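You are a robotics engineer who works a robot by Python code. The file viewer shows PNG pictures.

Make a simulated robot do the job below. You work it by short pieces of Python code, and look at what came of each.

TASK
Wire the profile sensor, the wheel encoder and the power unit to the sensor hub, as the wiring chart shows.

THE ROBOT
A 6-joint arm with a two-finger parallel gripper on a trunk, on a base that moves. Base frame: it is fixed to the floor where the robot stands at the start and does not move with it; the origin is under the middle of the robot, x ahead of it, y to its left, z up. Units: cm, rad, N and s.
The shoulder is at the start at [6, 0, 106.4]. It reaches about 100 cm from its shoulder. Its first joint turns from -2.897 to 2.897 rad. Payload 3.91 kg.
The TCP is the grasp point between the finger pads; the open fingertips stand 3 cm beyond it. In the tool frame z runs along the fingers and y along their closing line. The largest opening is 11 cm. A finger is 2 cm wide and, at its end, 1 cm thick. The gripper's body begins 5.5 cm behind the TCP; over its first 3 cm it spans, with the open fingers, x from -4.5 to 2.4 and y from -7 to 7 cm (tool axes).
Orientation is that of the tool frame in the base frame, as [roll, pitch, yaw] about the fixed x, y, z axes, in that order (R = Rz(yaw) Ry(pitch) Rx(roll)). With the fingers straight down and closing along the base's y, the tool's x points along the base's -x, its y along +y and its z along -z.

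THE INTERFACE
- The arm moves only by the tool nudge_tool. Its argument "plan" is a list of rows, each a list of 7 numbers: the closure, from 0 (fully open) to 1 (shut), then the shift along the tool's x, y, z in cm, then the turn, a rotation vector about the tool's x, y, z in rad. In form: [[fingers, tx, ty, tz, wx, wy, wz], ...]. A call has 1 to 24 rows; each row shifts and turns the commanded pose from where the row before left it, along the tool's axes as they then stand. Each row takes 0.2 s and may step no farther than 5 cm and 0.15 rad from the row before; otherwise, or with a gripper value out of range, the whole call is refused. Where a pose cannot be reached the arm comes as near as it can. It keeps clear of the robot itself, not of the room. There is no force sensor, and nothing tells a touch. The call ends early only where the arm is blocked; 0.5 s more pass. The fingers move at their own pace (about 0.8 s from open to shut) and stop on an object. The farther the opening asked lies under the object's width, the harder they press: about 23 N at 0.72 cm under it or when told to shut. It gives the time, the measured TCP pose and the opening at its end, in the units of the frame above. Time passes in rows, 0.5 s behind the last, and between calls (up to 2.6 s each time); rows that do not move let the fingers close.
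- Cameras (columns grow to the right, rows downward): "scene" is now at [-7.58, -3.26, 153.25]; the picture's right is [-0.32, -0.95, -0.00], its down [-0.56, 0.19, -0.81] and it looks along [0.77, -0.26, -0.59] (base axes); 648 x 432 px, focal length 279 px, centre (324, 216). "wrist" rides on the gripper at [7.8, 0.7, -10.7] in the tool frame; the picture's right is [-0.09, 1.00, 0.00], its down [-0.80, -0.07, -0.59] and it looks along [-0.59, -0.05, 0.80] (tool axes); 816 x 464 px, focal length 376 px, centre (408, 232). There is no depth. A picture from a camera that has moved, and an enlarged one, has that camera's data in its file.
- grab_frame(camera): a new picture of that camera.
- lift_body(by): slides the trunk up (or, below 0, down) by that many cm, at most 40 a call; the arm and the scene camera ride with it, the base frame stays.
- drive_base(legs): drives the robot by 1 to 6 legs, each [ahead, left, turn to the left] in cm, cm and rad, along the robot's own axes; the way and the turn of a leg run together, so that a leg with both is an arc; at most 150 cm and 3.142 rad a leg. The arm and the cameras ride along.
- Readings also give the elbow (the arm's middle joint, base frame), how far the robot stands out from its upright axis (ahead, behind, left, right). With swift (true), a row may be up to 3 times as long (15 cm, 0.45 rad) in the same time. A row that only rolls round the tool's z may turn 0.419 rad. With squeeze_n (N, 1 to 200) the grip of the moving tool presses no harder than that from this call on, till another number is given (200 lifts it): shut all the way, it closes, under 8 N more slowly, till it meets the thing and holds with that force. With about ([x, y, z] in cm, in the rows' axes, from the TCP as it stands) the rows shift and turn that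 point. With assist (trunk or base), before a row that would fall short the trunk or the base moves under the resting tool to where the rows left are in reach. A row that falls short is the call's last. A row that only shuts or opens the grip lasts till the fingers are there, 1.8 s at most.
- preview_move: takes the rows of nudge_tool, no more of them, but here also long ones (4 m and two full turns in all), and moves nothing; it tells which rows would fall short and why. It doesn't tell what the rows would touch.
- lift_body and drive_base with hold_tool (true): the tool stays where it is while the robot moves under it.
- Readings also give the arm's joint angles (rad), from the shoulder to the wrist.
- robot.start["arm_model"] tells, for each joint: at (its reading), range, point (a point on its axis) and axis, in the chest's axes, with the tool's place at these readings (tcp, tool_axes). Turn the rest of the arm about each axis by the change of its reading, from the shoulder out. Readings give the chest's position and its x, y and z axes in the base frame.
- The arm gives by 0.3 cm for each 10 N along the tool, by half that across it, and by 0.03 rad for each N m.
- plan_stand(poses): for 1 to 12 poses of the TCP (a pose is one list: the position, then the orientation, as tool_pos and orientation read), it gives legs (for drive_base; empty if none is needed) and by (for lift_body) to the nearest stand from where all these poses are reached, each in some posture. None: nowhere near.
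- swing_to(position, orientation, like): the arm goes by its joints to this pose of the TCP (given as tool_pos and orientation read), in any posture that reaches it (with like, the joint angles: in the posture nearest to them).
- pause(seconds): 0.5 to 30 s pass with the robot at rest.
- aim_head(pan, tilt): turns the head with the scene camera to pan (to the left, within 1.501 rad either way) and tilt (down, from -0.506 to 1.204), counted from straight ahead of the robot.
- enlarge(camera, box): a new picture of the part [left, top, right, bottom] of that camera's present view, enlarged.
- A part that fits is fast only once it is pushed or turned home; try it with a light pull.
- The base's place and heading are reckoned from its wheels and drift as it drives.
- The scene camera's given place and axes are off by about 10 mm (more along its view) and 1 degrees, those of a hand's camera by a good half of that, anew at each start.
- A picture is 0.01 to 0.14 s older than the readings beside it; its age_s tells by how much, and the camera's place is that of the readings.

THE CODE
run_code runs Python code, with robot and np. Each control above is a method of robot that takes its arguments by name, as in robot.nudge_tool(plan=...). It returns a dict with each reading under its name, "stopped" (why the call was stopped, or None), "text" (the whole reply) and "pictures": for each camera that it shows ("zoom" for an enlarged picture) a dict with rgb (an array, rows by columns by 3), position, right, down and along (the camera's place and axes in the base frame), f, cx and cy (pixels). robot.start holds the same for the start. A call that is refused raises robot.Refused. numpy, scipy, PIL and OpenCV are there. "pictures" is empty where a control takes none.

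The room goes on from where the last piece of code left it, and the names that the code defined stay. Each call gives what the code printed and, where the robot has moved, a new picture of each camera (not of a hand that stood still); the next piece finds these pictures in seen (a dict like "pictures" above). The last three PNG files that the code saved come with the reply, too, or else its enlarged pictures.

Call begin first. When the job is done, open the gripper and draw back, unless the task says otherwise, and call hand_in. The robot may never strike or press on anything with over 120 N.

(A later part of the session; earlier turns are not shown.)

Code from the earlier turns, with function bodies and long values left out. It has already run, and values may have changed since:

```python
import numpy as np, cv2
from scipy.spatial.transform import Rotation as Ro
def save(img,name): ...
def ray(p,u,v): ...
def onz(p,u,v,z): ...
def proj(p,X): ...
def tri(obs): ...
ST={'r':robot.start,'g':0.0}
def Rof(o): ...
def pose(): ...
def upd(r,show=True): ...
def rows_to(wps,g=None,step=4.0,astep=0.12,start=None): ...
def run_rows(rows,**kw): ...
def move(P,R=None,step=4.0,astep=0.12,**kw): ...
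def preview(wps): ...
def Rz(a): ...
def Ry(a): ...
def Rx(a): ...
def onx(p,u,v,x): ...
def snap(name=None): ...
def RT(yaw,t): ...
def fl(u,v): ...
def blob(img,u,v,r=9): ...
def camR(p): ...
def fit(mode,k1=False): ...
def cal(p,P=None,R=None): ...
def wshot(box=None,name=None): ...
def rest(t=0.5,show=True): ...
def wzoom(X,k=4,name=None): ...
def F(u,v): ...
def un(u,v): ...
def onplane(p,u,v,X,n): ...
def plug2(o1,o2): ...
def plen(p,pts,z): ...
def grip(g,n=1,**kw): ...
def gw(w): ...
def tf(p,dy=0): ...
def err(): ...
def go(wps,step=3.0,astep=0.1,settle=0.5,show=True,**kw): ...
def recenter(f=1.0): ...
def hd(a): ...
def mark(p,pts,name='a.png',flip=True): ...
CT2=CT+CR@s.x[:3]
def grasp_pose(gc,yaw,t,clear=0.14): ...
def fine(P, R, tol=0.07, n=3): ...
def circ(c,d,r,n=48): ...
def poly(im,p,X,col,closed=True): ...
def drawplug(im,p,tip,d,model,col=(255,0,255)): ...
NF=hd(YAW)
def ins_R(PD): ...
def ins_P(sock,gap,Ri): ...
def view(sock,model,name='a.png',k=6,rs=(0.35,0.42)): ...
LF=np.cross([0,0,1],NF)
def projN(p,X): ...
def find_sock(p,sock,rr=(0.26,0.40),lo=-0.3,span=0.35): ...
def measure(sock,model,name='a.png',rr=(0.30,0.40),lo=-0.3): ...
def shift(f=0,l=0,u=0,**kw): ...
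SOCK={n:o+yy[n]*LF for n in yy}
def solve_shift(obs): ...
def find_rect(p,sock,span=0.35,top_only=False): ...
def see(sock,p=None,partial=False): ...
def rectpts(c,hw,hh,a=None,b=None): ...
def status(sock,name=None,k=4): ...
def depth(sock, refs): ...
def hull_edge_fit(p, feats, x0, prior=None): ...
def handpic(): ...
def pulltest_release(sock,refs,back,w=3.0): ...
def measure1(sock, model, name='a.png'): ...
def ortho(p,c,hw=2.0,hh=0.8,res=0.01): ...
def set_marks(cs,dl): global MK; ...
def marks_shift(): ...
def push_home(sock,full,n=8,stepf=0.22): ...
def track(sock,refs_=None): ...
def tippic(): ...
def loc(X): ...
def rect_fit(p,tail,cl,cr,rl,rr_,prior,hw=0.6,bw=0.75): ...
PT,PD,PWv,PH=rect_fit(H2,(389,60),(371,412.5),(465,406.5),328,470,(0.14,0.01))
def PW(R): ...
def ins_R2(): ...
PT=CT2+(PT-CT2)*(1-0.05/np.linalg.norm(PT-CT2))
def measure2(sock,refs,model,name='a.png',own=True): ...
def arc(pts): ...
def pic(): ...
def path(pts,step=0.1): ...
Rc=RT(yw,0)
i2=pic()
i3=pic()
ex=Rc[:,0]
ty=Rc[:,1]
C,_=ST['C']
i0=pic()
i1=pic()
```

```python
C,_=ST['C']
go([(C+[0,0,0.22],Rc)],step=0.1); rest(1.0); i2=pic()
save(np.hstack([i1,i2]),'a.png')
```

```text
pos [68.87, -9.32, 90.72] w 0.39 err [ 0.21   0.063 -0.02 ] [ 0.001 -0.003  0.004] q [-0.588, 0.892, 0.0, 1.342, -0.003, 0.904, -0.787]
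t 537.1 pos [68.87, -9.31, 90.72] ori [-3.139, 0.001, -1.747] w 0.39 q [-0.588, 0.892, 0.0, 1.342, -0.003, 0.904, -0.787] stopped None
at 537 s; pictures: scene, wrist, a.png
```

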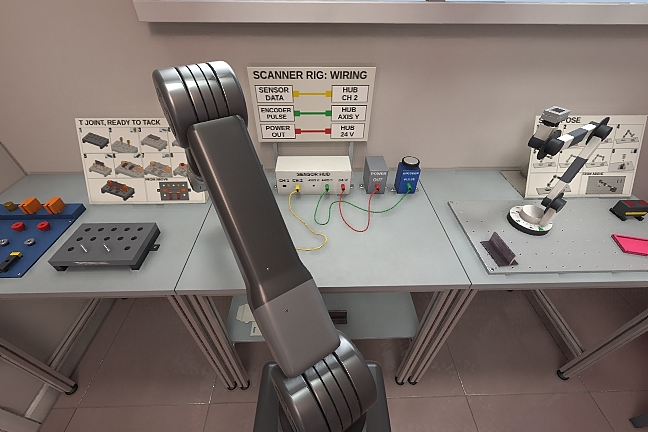

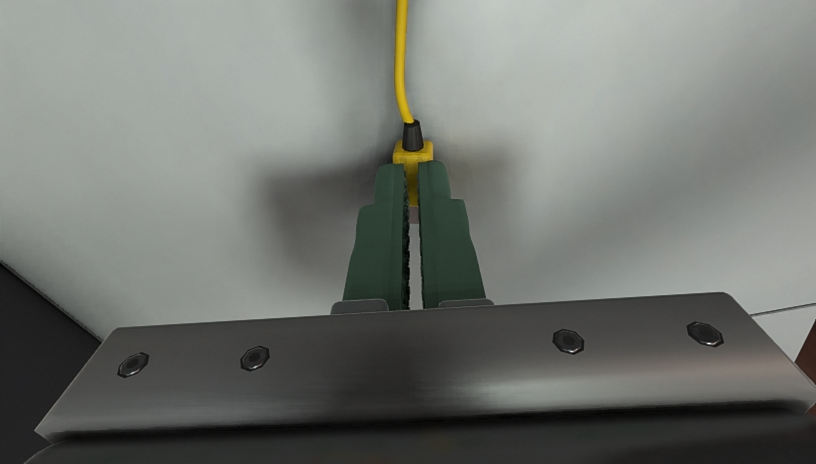

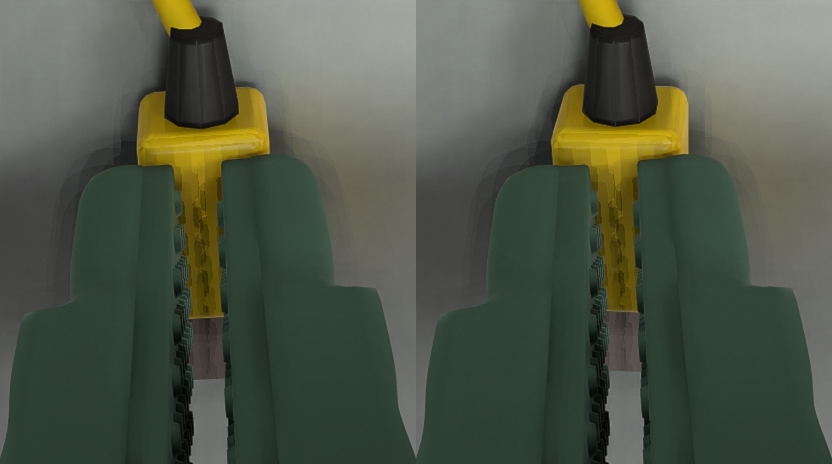

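```python
C,_=ST['C']
go([(C+[0,0,-0.22]-0.1*ty,Rc),(C+[0,0,-0.27]-0.35*ty,Rc)],step=0.1); i0=pic()
r=grip(gw(1.5)); i1=pic()
save(np.hstack([i0,i1]),'a.png')
```

```text
pos [68.98, -9.36, 90.37] w 0.39 err [-0.024  0.086 -0.1  ] [ 0.001 -0.003  0.004] q [-0.586, 0.899, 0.0, 1.337, -0.003, 0.902, -0.789]
t 539.8 pos [68.98, -9.38, 90.39] ori [-3.139, 0.001, -1.747] w 1.49 q [-0.586, 0.899, 0.0, 1.337, -0.003, 0.904, -0.789] stopped None
at 540 s; pictures: scene, wrist, a.png
```

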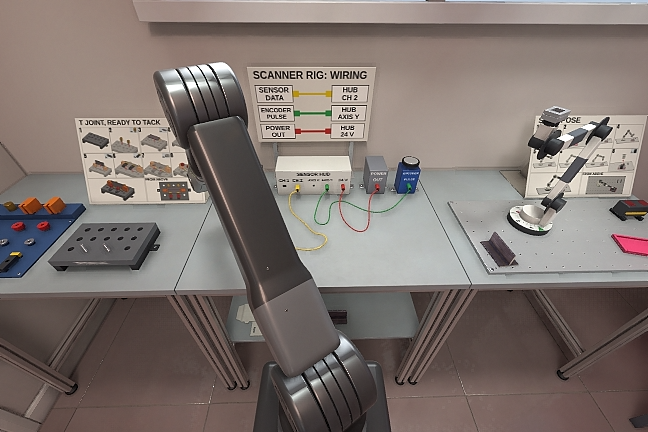

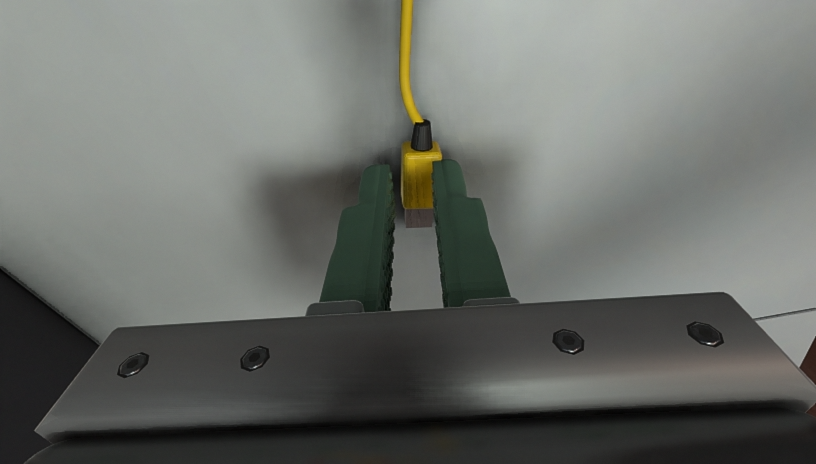

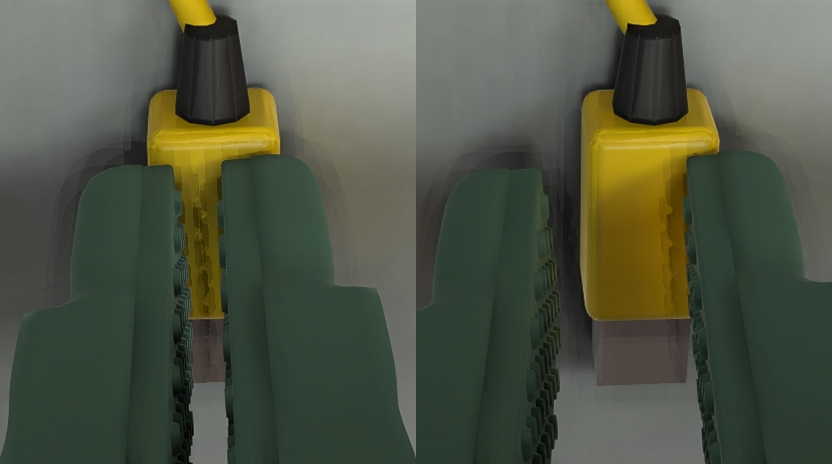

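```python
C,Rq=ST['C']; dH=-Rq[:,0]
Et=np.array([0.15,0.745,3.0]); E=C+Rq@Et
def rolled(r,dy=0): return Ro.from_rotvec(dH*r).as_matrix()@Rz(dy)@Rq
wp=[(E-rolled(r_,-0.08*r_/0.35)@Et,rolled(r_,-0.08*r_/0.35)) for r_ in np.linspace(0.03,0.18,6)]
go(wp,astep=0.04); i0=pic()
wp=[(E-rolled(r_,-0.08*r_/0.35)@Et,rolled(r_,-0.08*r_/0.35)) for r_ in np.linspace(0.21,0.35,6)]
go(wp,astep=0.04); i1=pic()
save(np.hstack([i0,i1]),'a.png')
P,R=pose(); print('right edge',P+R@Et,'left outer corner',P+R@np.array([0.15,-1.745,3.0]))
```

```text
pos [69.54, -9.55, 90.35] w 1.49 err [0.02  0.021 0.063] [ 0.    -0.    -0.002] q [-0.532, 0.958, 0.0, 1.192, 0.134, 1.126, -0.864]
pos [70.02, -9.57, 90.07] w 1.5 err [0.05  0.112 0.041] [-0.001 -0.    -0.004] q [-0.49, 1.031, 0.0, 1.056, 0.227, 1.333, -0.885]
right edge [68.296 -9.342 87.51 ] left outer corner [70.552 -9.965 86.66 ]
at 544 s; pictures: scene, wrist, a.png
```

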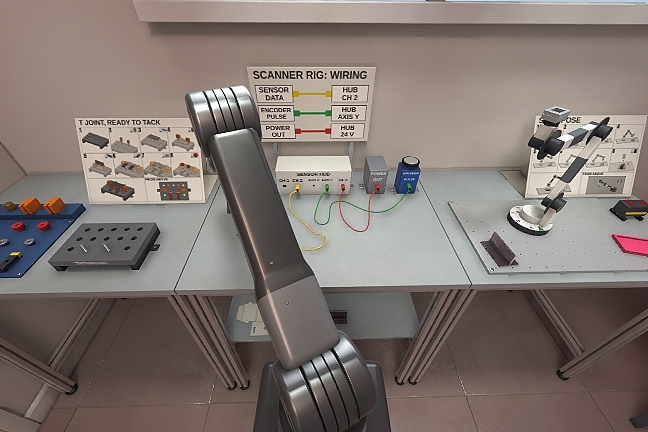

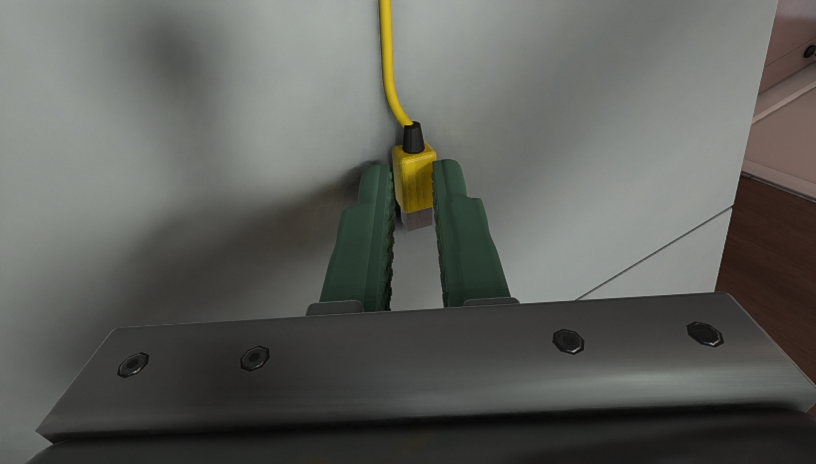

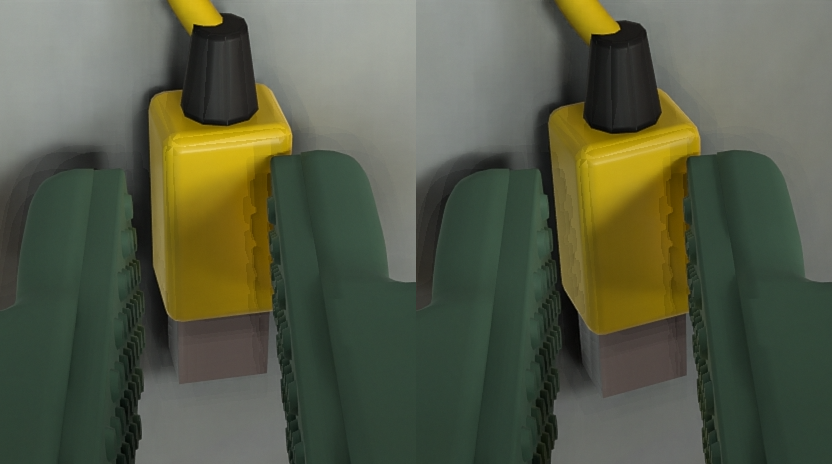

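```python
r=grip(gw(2.1)); rest(); i0=pic()
C,Rq2=ST['C']
go([(C+0.3*Rq2[:,2],Rq2)],step=0.1); i1=pic()
save(np.hstack([i0,i1]),'a.png')
P,R=pose(); print('right edge',P+R@np.array([0.15,1.05,3.0]),'left outer corner',P+R@np.array([0.15,-2.05,3.0]))
```

```text
t 544.6 pos [70.01, -9.53, 90.09] ori [2.793, -0.029, -1.83] w 2.1 q [-0.49, 1.031, 0.0, 1.054, 0.225, 1.335, -0.883] stopped None
t 545.1 pos [70.01, -9.53, 90.1] ori [2.793, -0.029, -1.83] w 2.1 q [-0.49, 1.031, 0.0, 1.054, 0.225, 1.335, -0.883] stopped None
pos [69.91, -9.34, 89.74] w 2.1 err [ 0.041  0.324 -0.008] [-0.002  0.    -0.004] q [-0.492, 1.035, 0.0, 1.061, 0.227, 1.326, -0.885]
right edge [67.909 -9.038 87.284] left outer corner [70.717 -9.815 86.226]
at 547 s; pictures: scene, wrist, a.png
```

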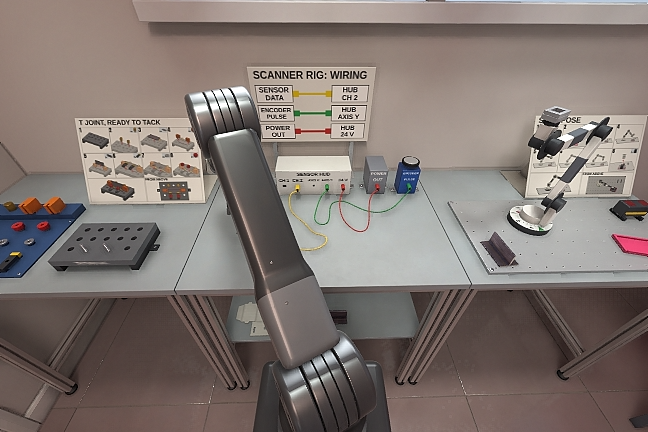

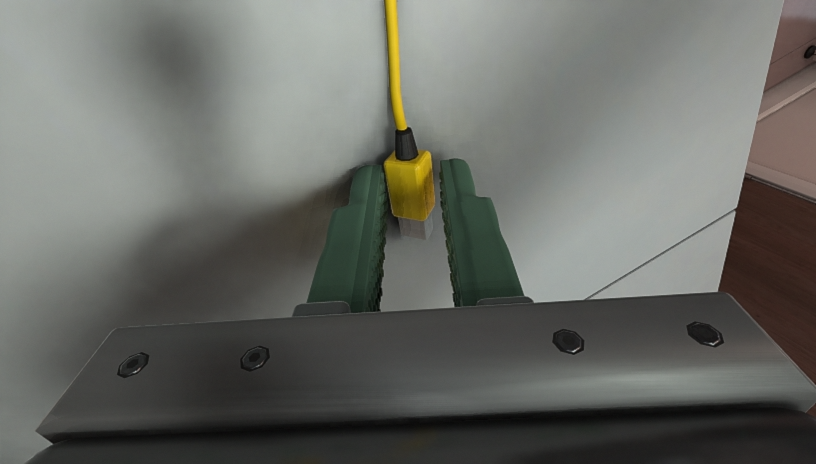

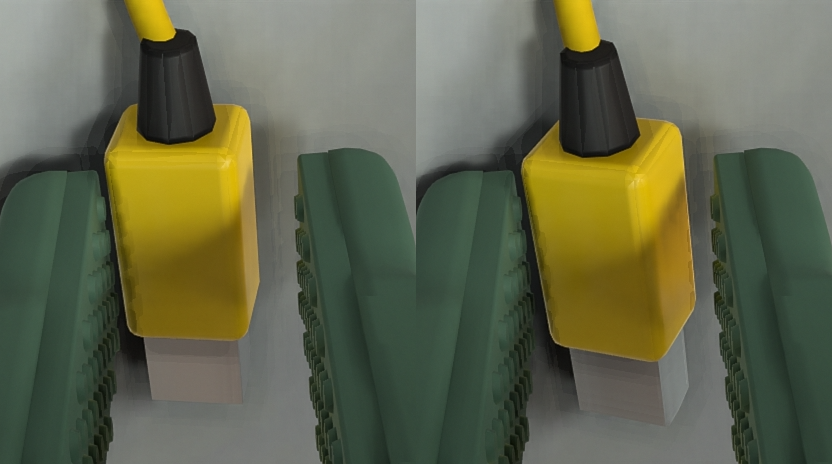

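```python
print(pose()); print(ST['C'])
H=wshot([292,102,536,276],'cage.png')
```

```text
(array([69.91, -9.34, 89.74]), array([[-0.256, -0.906, -0.337],
       [-0.966,  0.25 ,  0.061],
       [ 0.029,  0.341, -0.939]]))
(array([69.869, -9.664, 89.748]), array([[-0.252, -0.907, -0.337],
       [-0.967,  0.246,  0.061],
       [ 0.027,  0.342, -0.939]]))
at 547 s; pictures: cage.png
```

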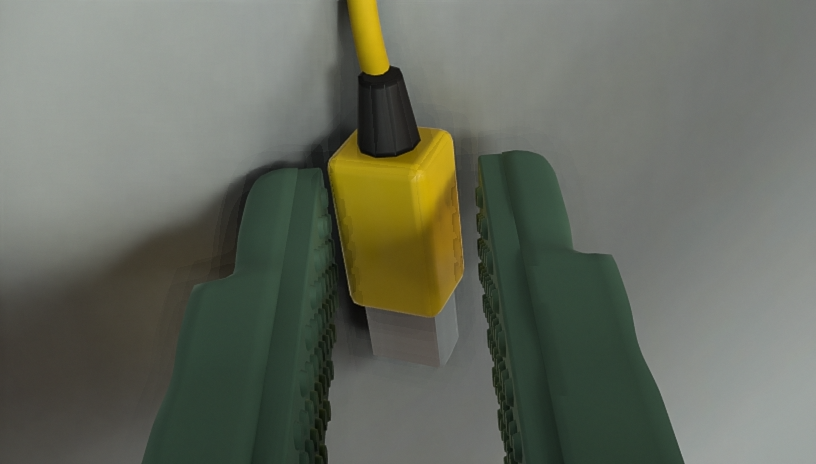

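```python
C,Rc_=ST['C']
print(ST['g'])
go([(C+0.2*Rc_[:,1],Rc_)],step=0.1)
H=wshot([292,102,536,276],'cage1.png')
r=grip(gw(1.75)); rest(0.5)
H=wshot([292,102,536,276],'cage2.png')
```

```text
0.8090909090909091
pos [69.79, -9.42, 89.84] w 2.1 err [0.103 0.195 0.024] [-0.002  0.    -0.004] q [-0.494, 1.03, 0.0, 1.065, 0.227, 1.325, -0.883]
t 548.8 pos [69.78, -9.43, 89.84] ori [2.79, -0.032, -1.832] w 1.79 q [-0.494, 1.031, 0.0, 1.065, 0.227, 1.326, -0.881] stopped None
t 549.3 pos [69.78, -9.43, 89.84] ori [2.79, -0.032, -1.832] w 1.79 q [-0.494, 1.031, 0.0, 1.065, 0.227, 1.326, -0.881] stopped None
at 549 s; pictures: scene, wrist, cage1.png, cage2.png
```

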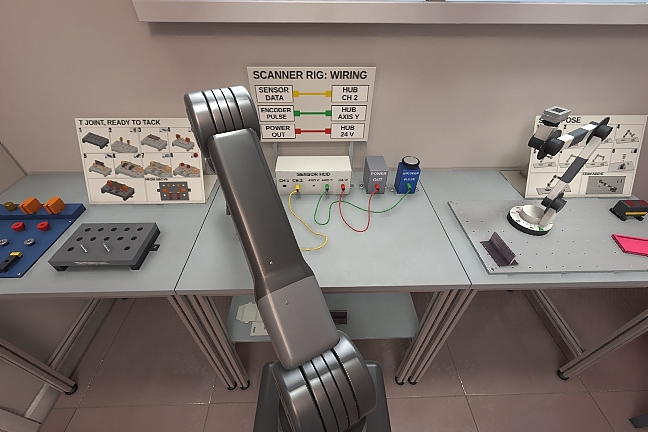

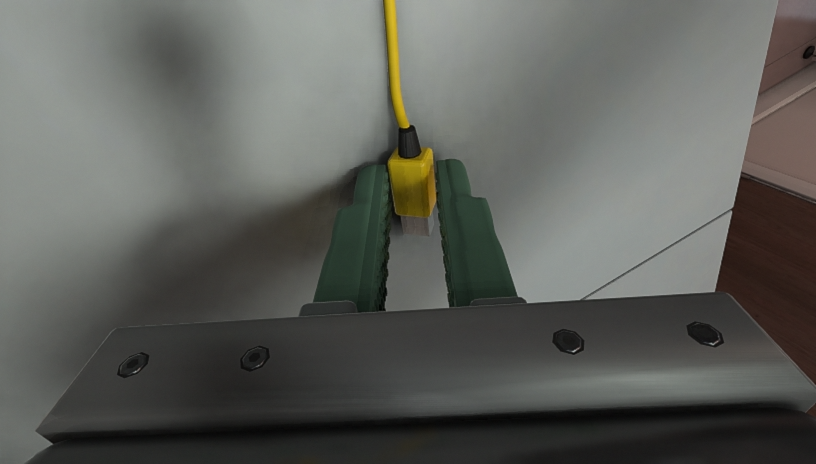

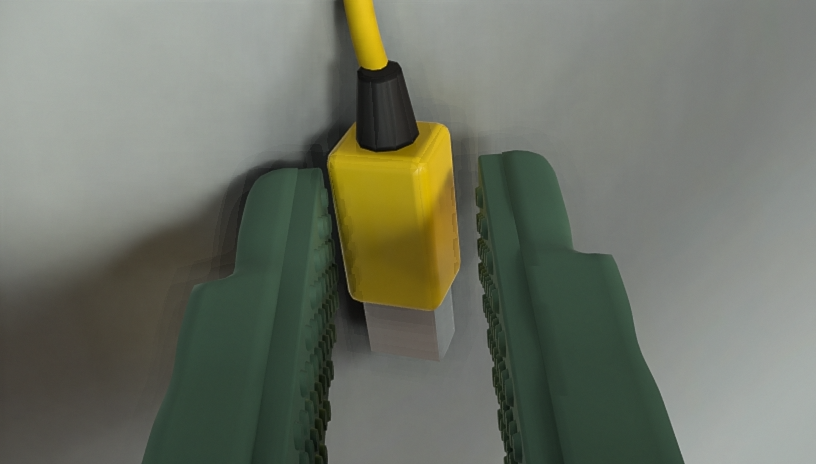

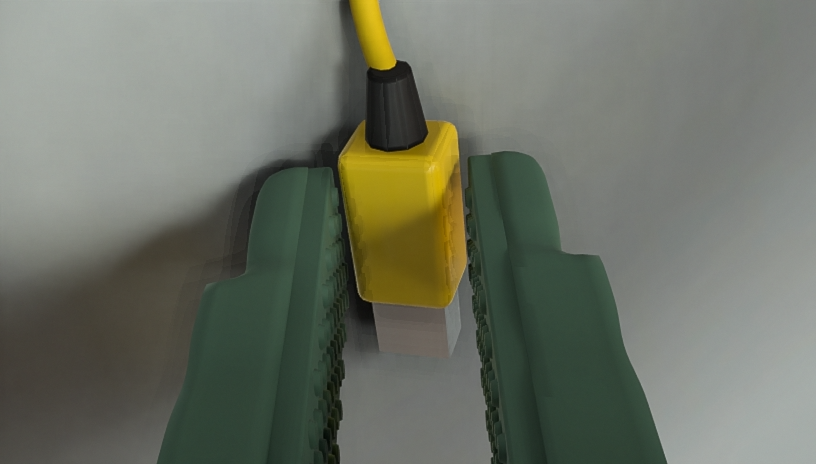

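```python
C,Rc_=ST['C']
go([(C+0.15*Rc_[:,1],Rc_)],step=0.1)
H=wshot([292,102,536,276],'cage1.png')
r=grip(gw(1.4)); rest(0.5)
H=wshot([292,102,536,276],'cage2.png')
r=grip(1.0); rest(0.5)
H=wshot([292,102,536,276],'cage3.png')
```

```text
pos [69.54, -9.39, 89.78] w 1.79 err [-0.011  0.188 -0.087] [-0.004  0.004 -0.004] q [-0.497, 1.026, 0.0, 1.073, 0.229, 1.321, -0.881]
t 551.6 pos [69.53, -9.33, 89.71] ori [2.798, -0.031, -1.831] w 1.48 q [-0.499, 1.025, 0.0, 1.079, 0.223, 1.314, -0.878] stopped None
t 552.1 pos [69.52, -9.32, 89.73] ori [2.798, -0.031, -1.831] w 1.48 q [-0.499, 1.025, 0.0, 1.079, 0.223, 1.314, -0.878] stopped None
t 552.6 pos [69.5, -9.33, 89.73] ori [2.797, -0.028, -1.827] w 1.43 q [-0.497, 1.025, 0.0, 1.079, 0.229, 1.314, -0.883] stopped None
t 553.1 pos [69.5, -9.33, 89.72] ori [2.797, -0.028, -1.827] w 1.42 q [-0.497, 1.025, 0.0, 1.079, 0.227, 1.314, -0.883] stopped None
at 553 s; pictures: scene, wrist, cage1.png, cage2.png, cage3.png
```

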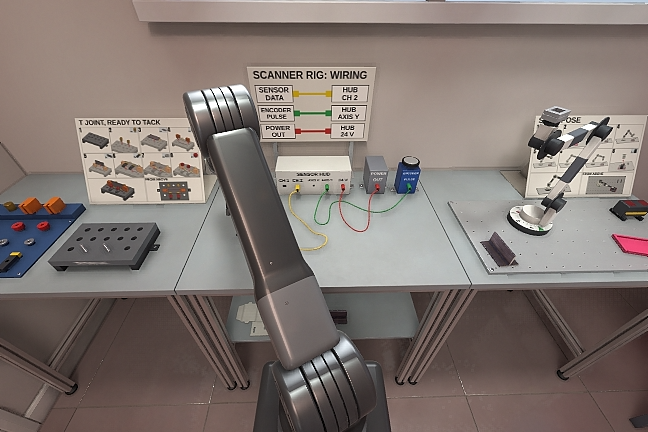

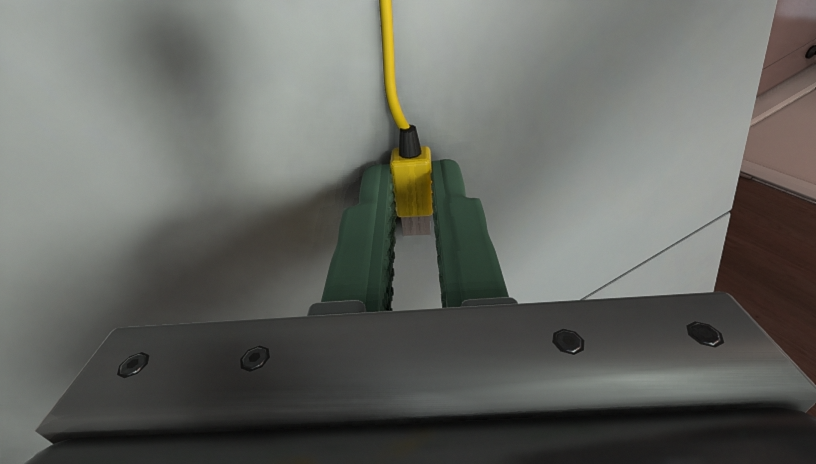

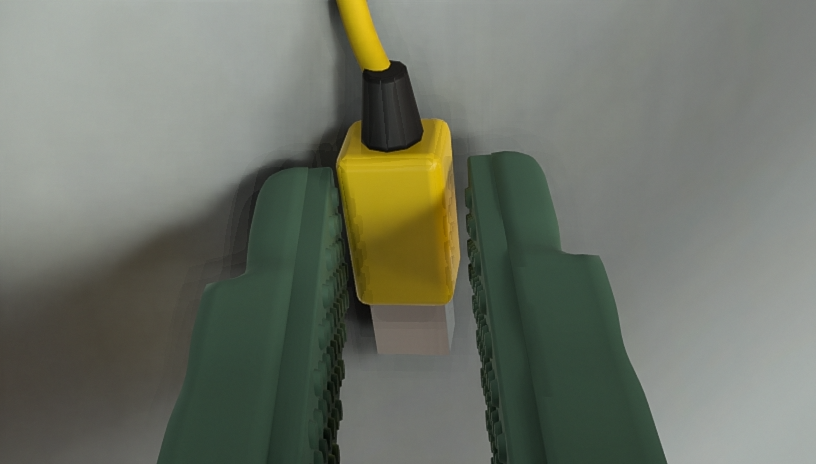

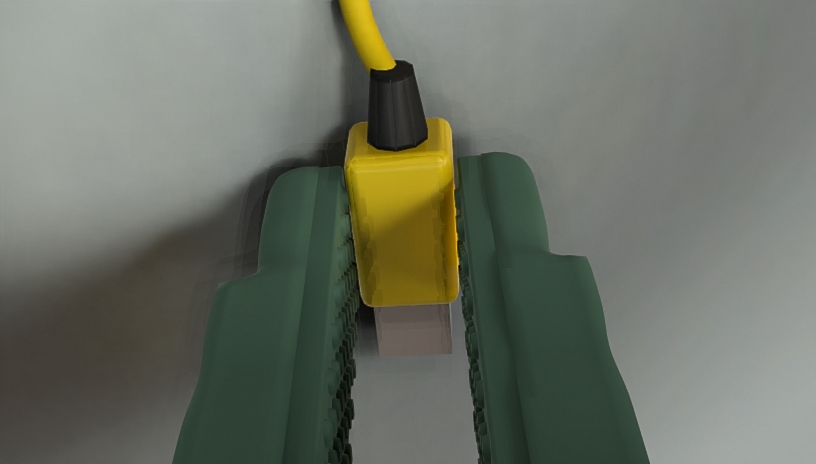

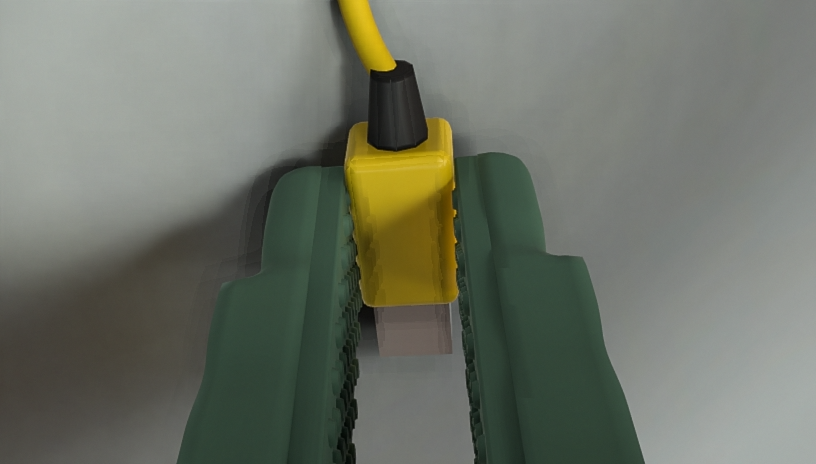

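```python
C,Rc_=ST['C']
go([(C+[0,0,2.0],Rc_)],step=1.0)
P,R=pose(); print(P, ST['C'][0])
go([(C+[0,0,7.0],RT(1.31,0))],step=1.5,astep=0.08)
H2=wshot([312,122,516,256],'held.png')
print(SOCK)
```

```text
pos [69.65, -9.55, 91.88] w 1.42 err [0.099 0.028 0.013] [-0.002 -0.004 -0.001] q [-0.496, 0.995, 0.0, 1.072, 0.225, 1.351, -0.876]
[69.65 -9.55 91.88] [69.551 -9.578 91.867]
pos [69.53, -9.32, 96.84] w 1.42 err [-0.021  0.258 -0.027] [ 0.003  0.001 -0.003] q [-0.578, 0.808, 0.0, 1.283, 0.003, 1.047, -0.714]
{'data': array([90.79 , -8.04 , 90.625]), 'ch1': array([ 91.305, -20.029,  90.625]), 'ch2': array([ 91.52 , -25.024,  90.625]), 'ax': array([ 91.777, -31.019,  90.625]), 'ay': array([ 91.992, -36.014,  90.625]), 'v24': array([ 92.25 , -42.009,  90.625]), 'out': array([ 92.808, -54.997,  90.625]), 'pulse': array([ 93.323, -66.986,  90.625])}
at 556 s; pictures: scene, wrist, held.png
```

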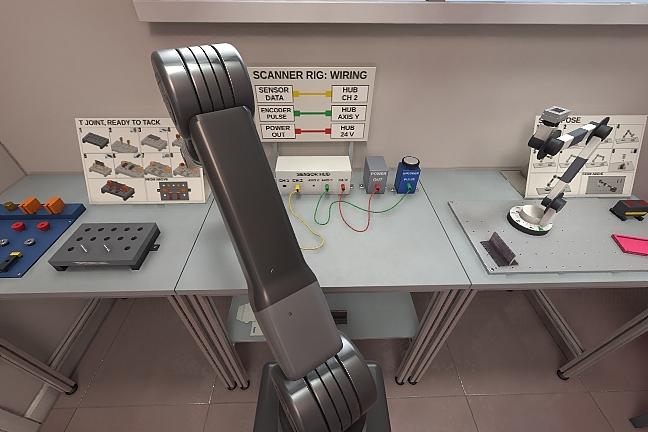

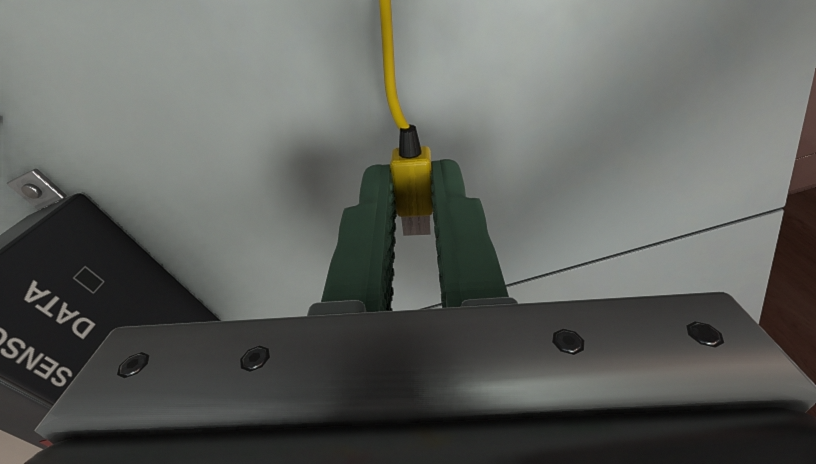

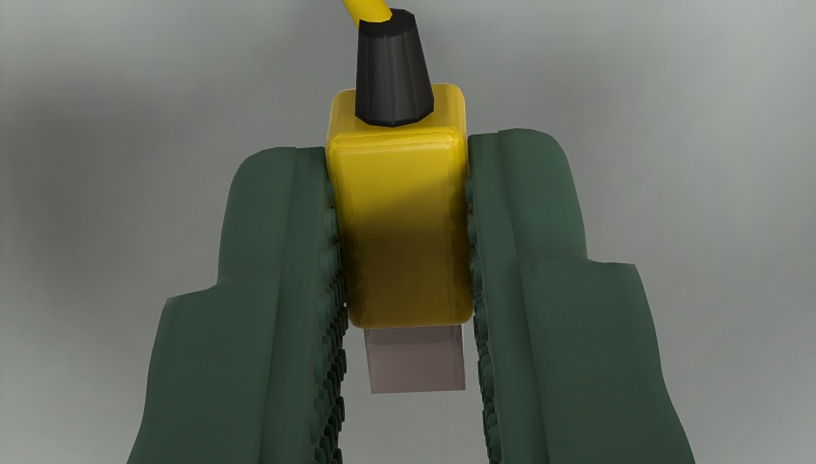

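```python
PT1,PD1,PW1=PT.copy(),PD.copy(),PWv.copy()
print('Y1',PT1,PD1,PW1)
H3=wshot([342,112,478,189],'t1.png')
H4=wshot([342,170,478,247],'t2.png')
save(np.vstack([H3['rgb'],H4['rgb']]),'t1.png')
p0=robot.start['pictures']['scene']['rgb']; save(cv2.resize(p0,None,fx=2,fy=2,interpolation=cv2.INTER_CUBIC),'t2.png')
for pr in [(0,0.05),(0,0.5)]:
    o=rect_fit(H2,np.array([386,19.]),np.array([371,394.]),np.array([465.5,389.]),326,466,pr); print(o)
```

```text
Y1 [-2.615 -0.025  2.911] [-0.992 -0.008  0.129] [-0.007  1.     0.006]
x [-2.538 -0.004  3.087  0.007 -0.     0.004] sd [0.056 0.011 0.064 0.017 0.003 0.014] res [ 0.6  0.1 -0.8  0.6  0.9 -0.7 -0.  -0.6  0.1  0.2]
(array([-2.538, -0.004,  3.087]), array([-1.   , -0.   ,  0.007]), array([-0.   ,  1.   , -0.004]), array([-0.007, -0.004, -1.   ]))
x [-2.536 -0.004  3.085  0.007 -0.     0.004] sd [0.059 0.011 0.066 0.018 0.003 0.014] res [ 0.6  0.1 -0.8  0.6  0.9 -0.7 -0.1 -0.6  0.   0.2]
(array([-2.536, -0.004,  3.085]), array([-1.   , -0.   ,  0.007]), array([-0.   ,  1.   , -0.004]), array([-0.007, -0.004, -1.   ]))
at 556 s; pictures: t1.png, t2.png
```

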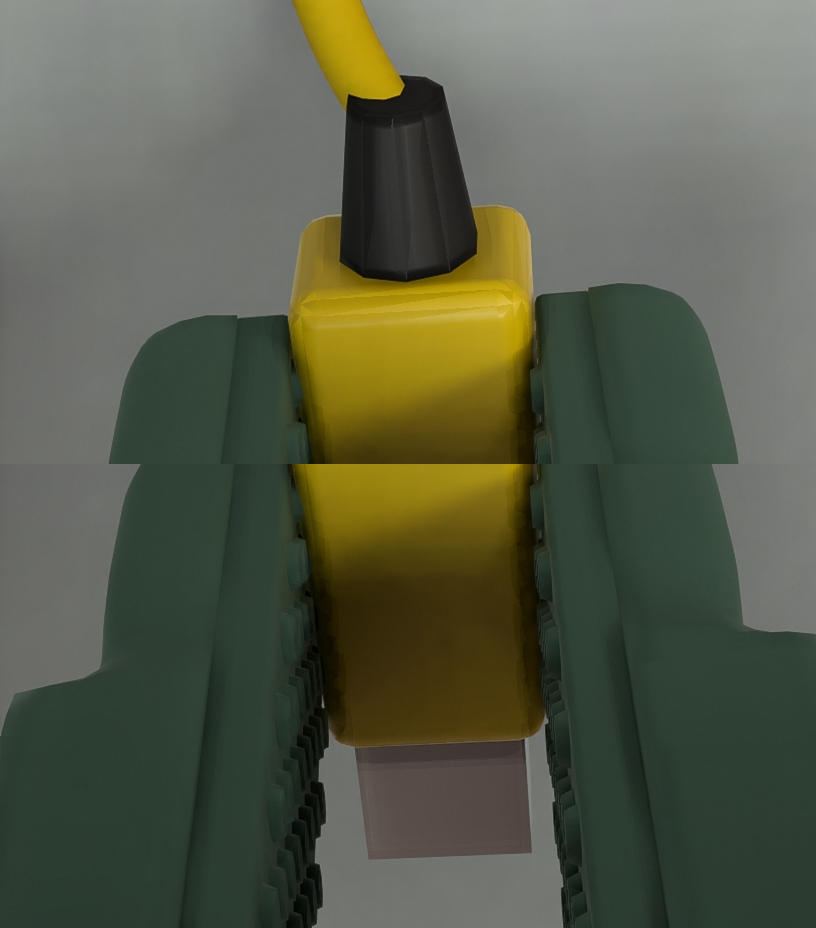

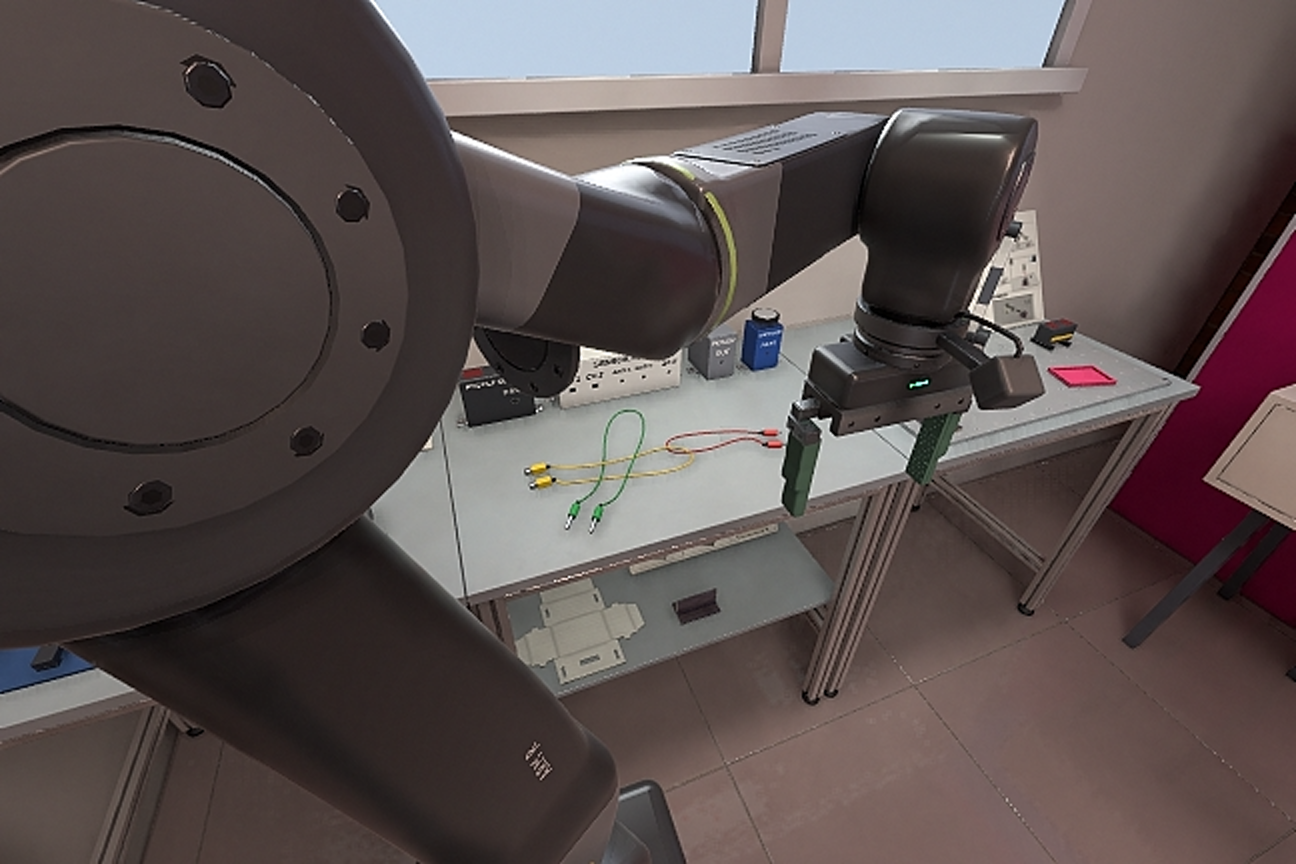

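```python
PT,PD,PWv,PH=rect_fit(H2,np.array([386,19.]),np.array([371,394.]),np.array([465.5,389.]),326,466,(0,0.05))
PT=CT2+(PT-CT2)*(1-0.05/np.linalg.norm(PT-CT2)); print(PT)
Ri=ins_R2(); print(Ri)
sock='data'
Pm=ins_P(sock,11,Ri)+[0,0,5]
go([(Pm,RT(0.043,0.35))],step=1.5,astep=0.1)
W=wshot(None,'w.png')
```

```text
x [-2.538 -0.004  3.087  0.007 -0.     0.004] sd [0.056 0.011 0.064 0.017 0.003 0.014] res [ 0.6  0.1 -0.8  0.6  0.9 -0.7 -0.  -0.6  0.1  0.2]
[-2.508 -0.003  3.047]
[[-0.999 -0.043  0.007]
 [-0.043  0.999 -0.004]
 [-0.007 -0.004 -1.   ]]
pos [77.36, -8.45, 98.55] w 1.42 err [ 0.086  0.156 -0.106] [-0.003  0.001 -0.002] q [-0.578, 0.824, 0.0, 1.286, -0.272, 0.75, 0.726]
at 560 s; pictures: scene, wrist, w.png
```

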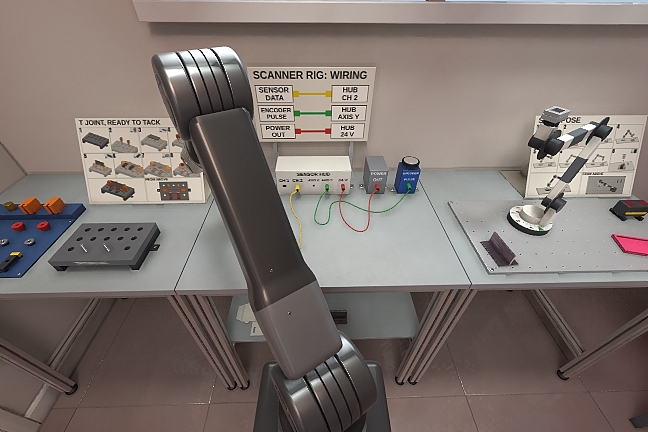

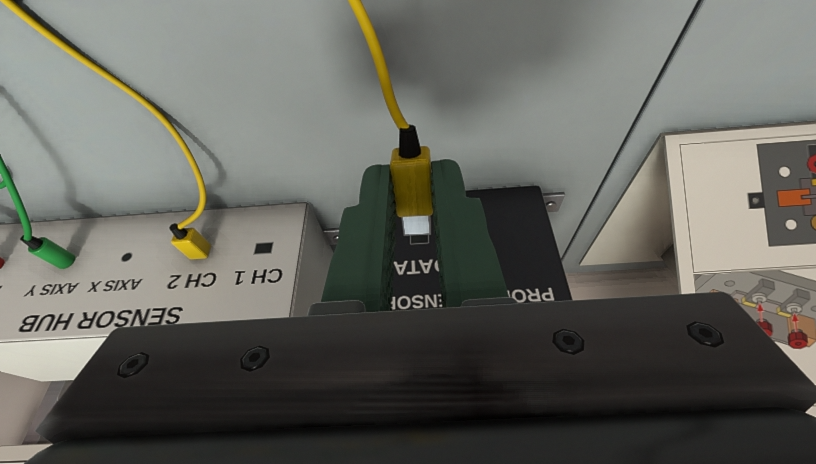

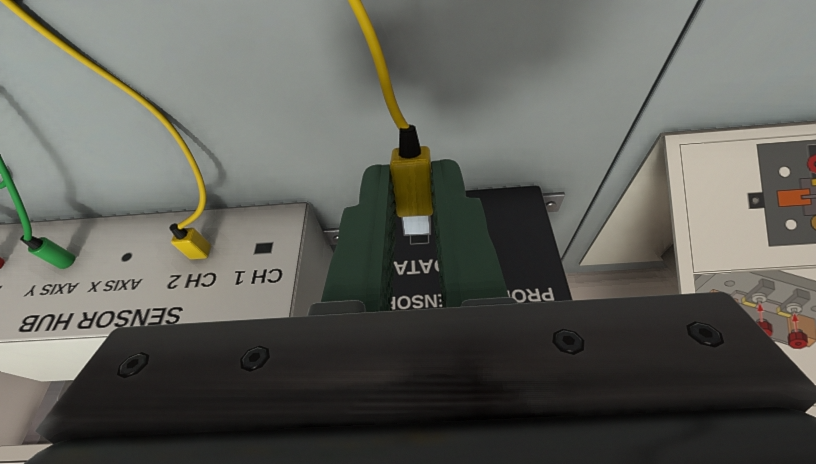

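```python
go([(Pm+[-1,0,2.5],RT(0.043,0.85))],step=1.5,astep=0.1)
W=wshot(None)
im=W['rgb'].copy()
S=SOCK['data']
for z,col in [(96.6,(0,255,0)),(99.2,(255,0,255))]:
    pts=[S+f*NF+l*LF+[0,0,z-S[2]] for f,l in [(0,-7),(0,7),(3.3,7),(3.3,-7)]]
    poly(im,W,np.array(pts),col)
save(cv2.resize(im[::-1,::-1],None,fx=1.5,fy=1.5,interpolation=cv2.INTER_CUBIC),'w.png')
```

```text
pos [76.53, -8.43, 101.18] w 1.42 err [0.256 0.176 0.024] [-0.005  0.004 -0.006] q [-0.522, 0.744, 0.0, 1.702, -1.78, 0.379, 2.142]
at 562 s; pictures: scene, wrist, w.png
```

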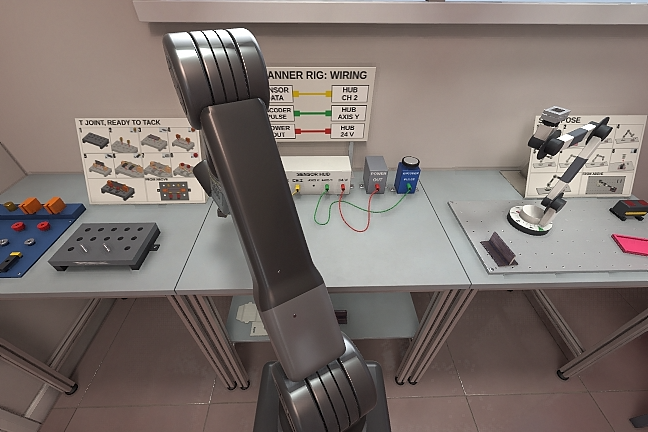

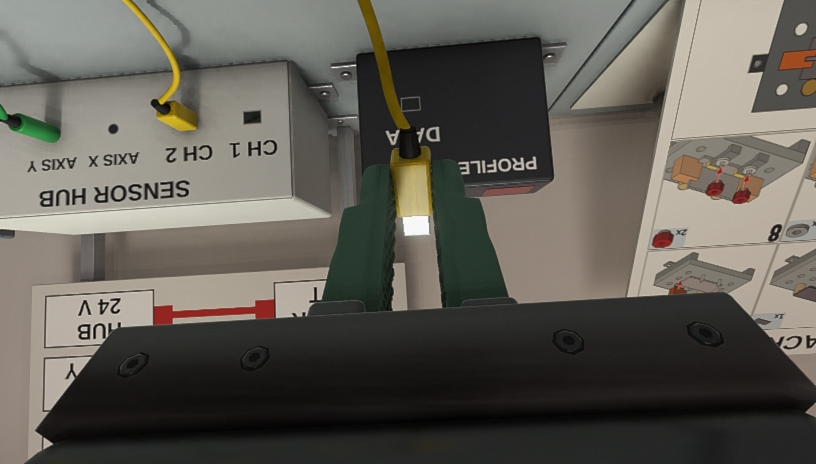

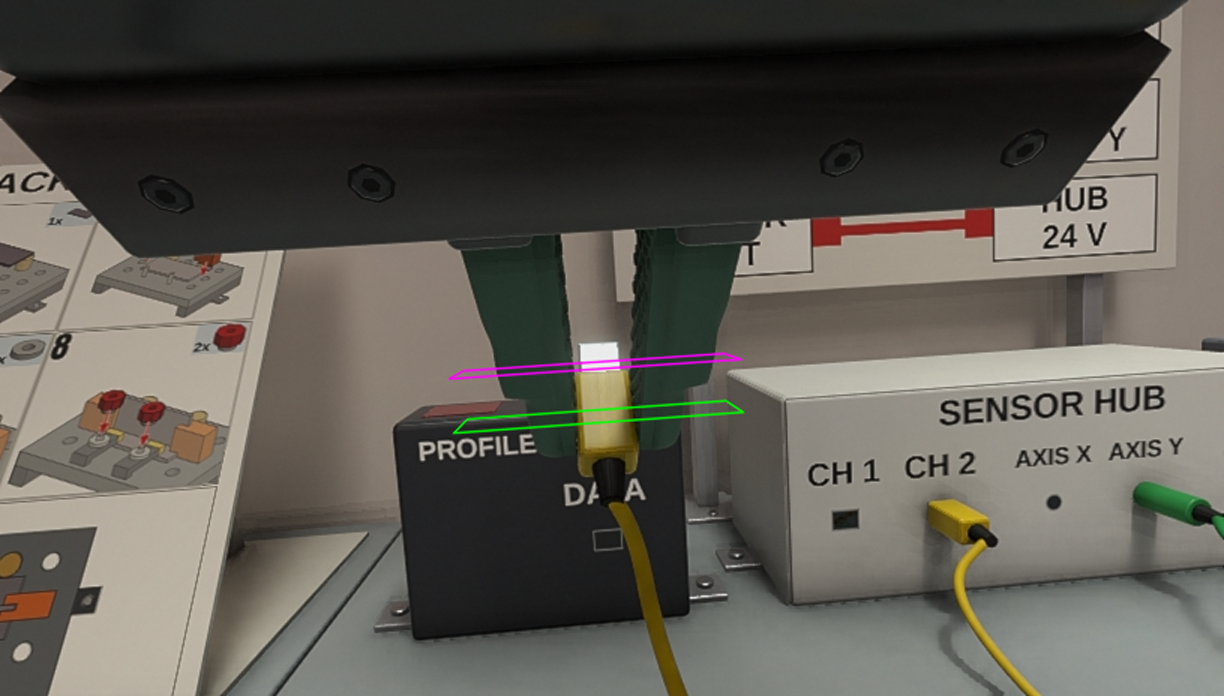

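```python
go([(Pm,RT(0.043,0.35)),(ins_P(sock,5,Ri)+[0,0,1],Ri)],step=1.5,astep=0.08)
go([(ins_P(sock,1.5,Ri),Ri)],step=1.0)
W=wshot(None); im=W['rgb'].copy()
for n in ['data','ch1','ax']:
    poly(im,W,rectpts(SOCK[n],0.65,0.45),(0,255,255))
save(im,'w.png')
P,R=pose(); p=wzoom(P+R@PT,6,'z.png')
```

```text
pos [83.3, -8.29, 94.64] w 1.42 err [ 0.032  0.059 -0.016] [-0.002 -0.003  0.002] q [-0.482, 1.1, 0.0, 0.763, -0.01, 1.272, 0.457]
pos [86.97, -8.2, 93.6] w 1.42 err [ 0.205 -0.002 -0.056] [-0.002 -0.003  0.002] q [-0.461, 1.199, 0.0, 0.581, -0.01, 1.353, 0.435]
at 567 s; pictures: scene, wrist, w.png, z.png
```

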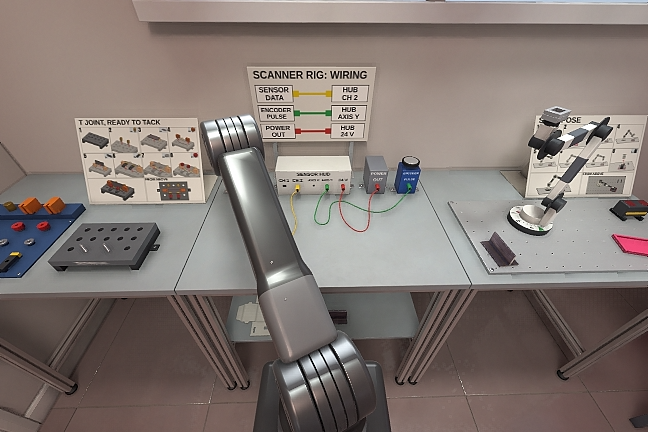

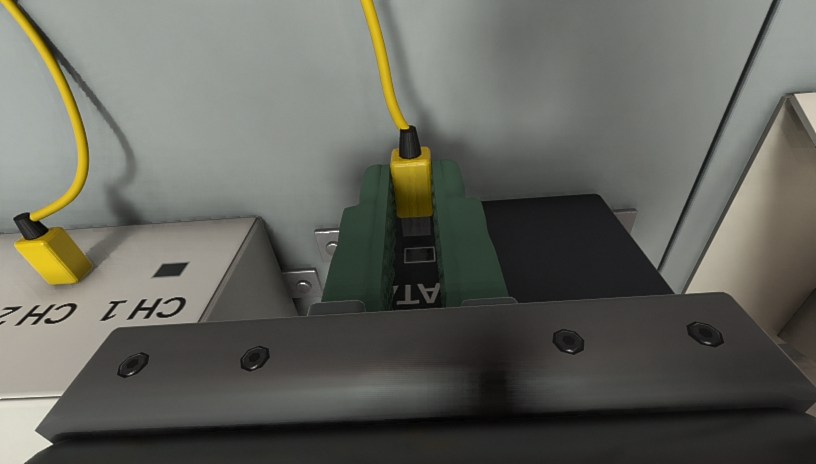

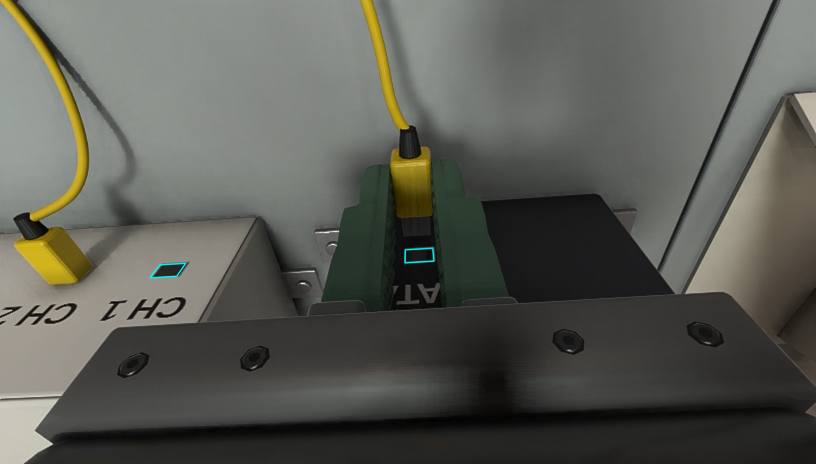

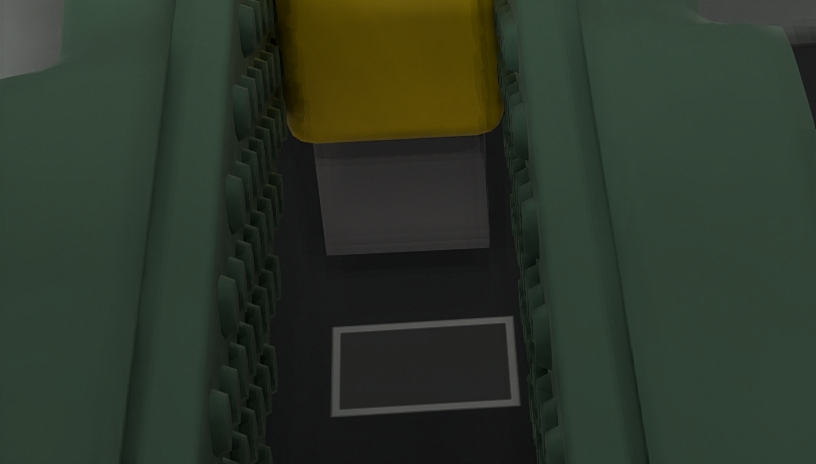

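```python
p=wzoom(SOCK['data'],6); q=wzoom(SOCK['ch1'],6)
A=ortho(p,SOCK['data'],1.2,1.0); B=ortho(q,SOCK['ch1'],1.2,1.0)
print(A.shape,A.dtype)
save(cv2.resize(np.hstack([np.clip(A*2.5,0,255),B]).astype(np.uint8),None,fx=2,fy=2),'z.png')
print(find_rect(q,'ch1',top_only=False))
```

```text
(200, 240) float32
(np.float64(0.9991787159358722), np.float64(0.12000000000000044), np.float64(-0.029999999999999687), 0.98)
at 567 s; pictures: z.png
```

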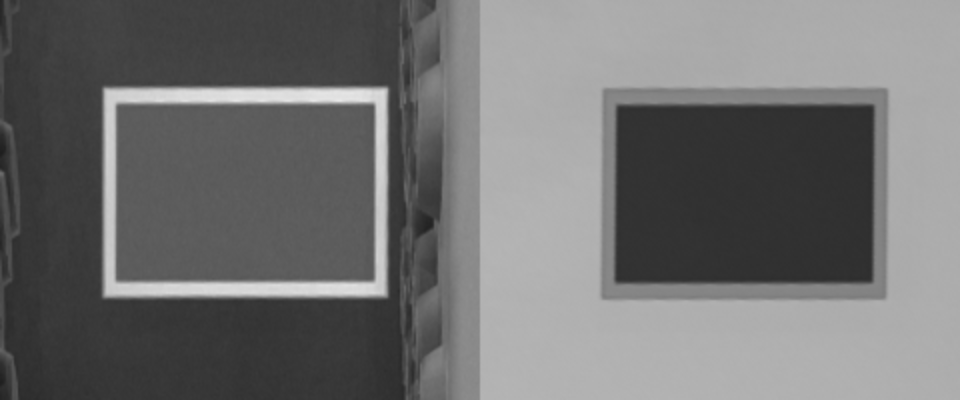

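```python
refs=['ch1']
g,l,u=measure2(sock,refs,'rect','a.png')
shift(g-0.8,l,u)
g,l,u=measure2(sock,refs,'rect','b.png')
```

```text
scores [0.89, 1.0] res [ 0.   0.6 -0.  -0.6] dl [-0.091 -0.021  0.148] | gap 1.380 need left 0.029 up -0.098 | axis left 0.0024 up 0.0025 roll -0.0024
pos [87.4, -8.07, 93.73] w 1.42 err [0.057 0.075 0.173] [-0.002 -0.003  0.002] q [-0.459, 1.216, 0.0, 0.546, -0.009, 1.37, 0.433]
scores [0.78, 1.0] res [ 0.   0.4 -0.  -0.4] dl [ 0.027 -0.035 -0.071] | gap 0.827 need left -0.063 up -0.010 | axis left 0.0024 up 0.0025 roll -0.0024
at 568 s; pictures: scene, wrist, a.png, b.png
```

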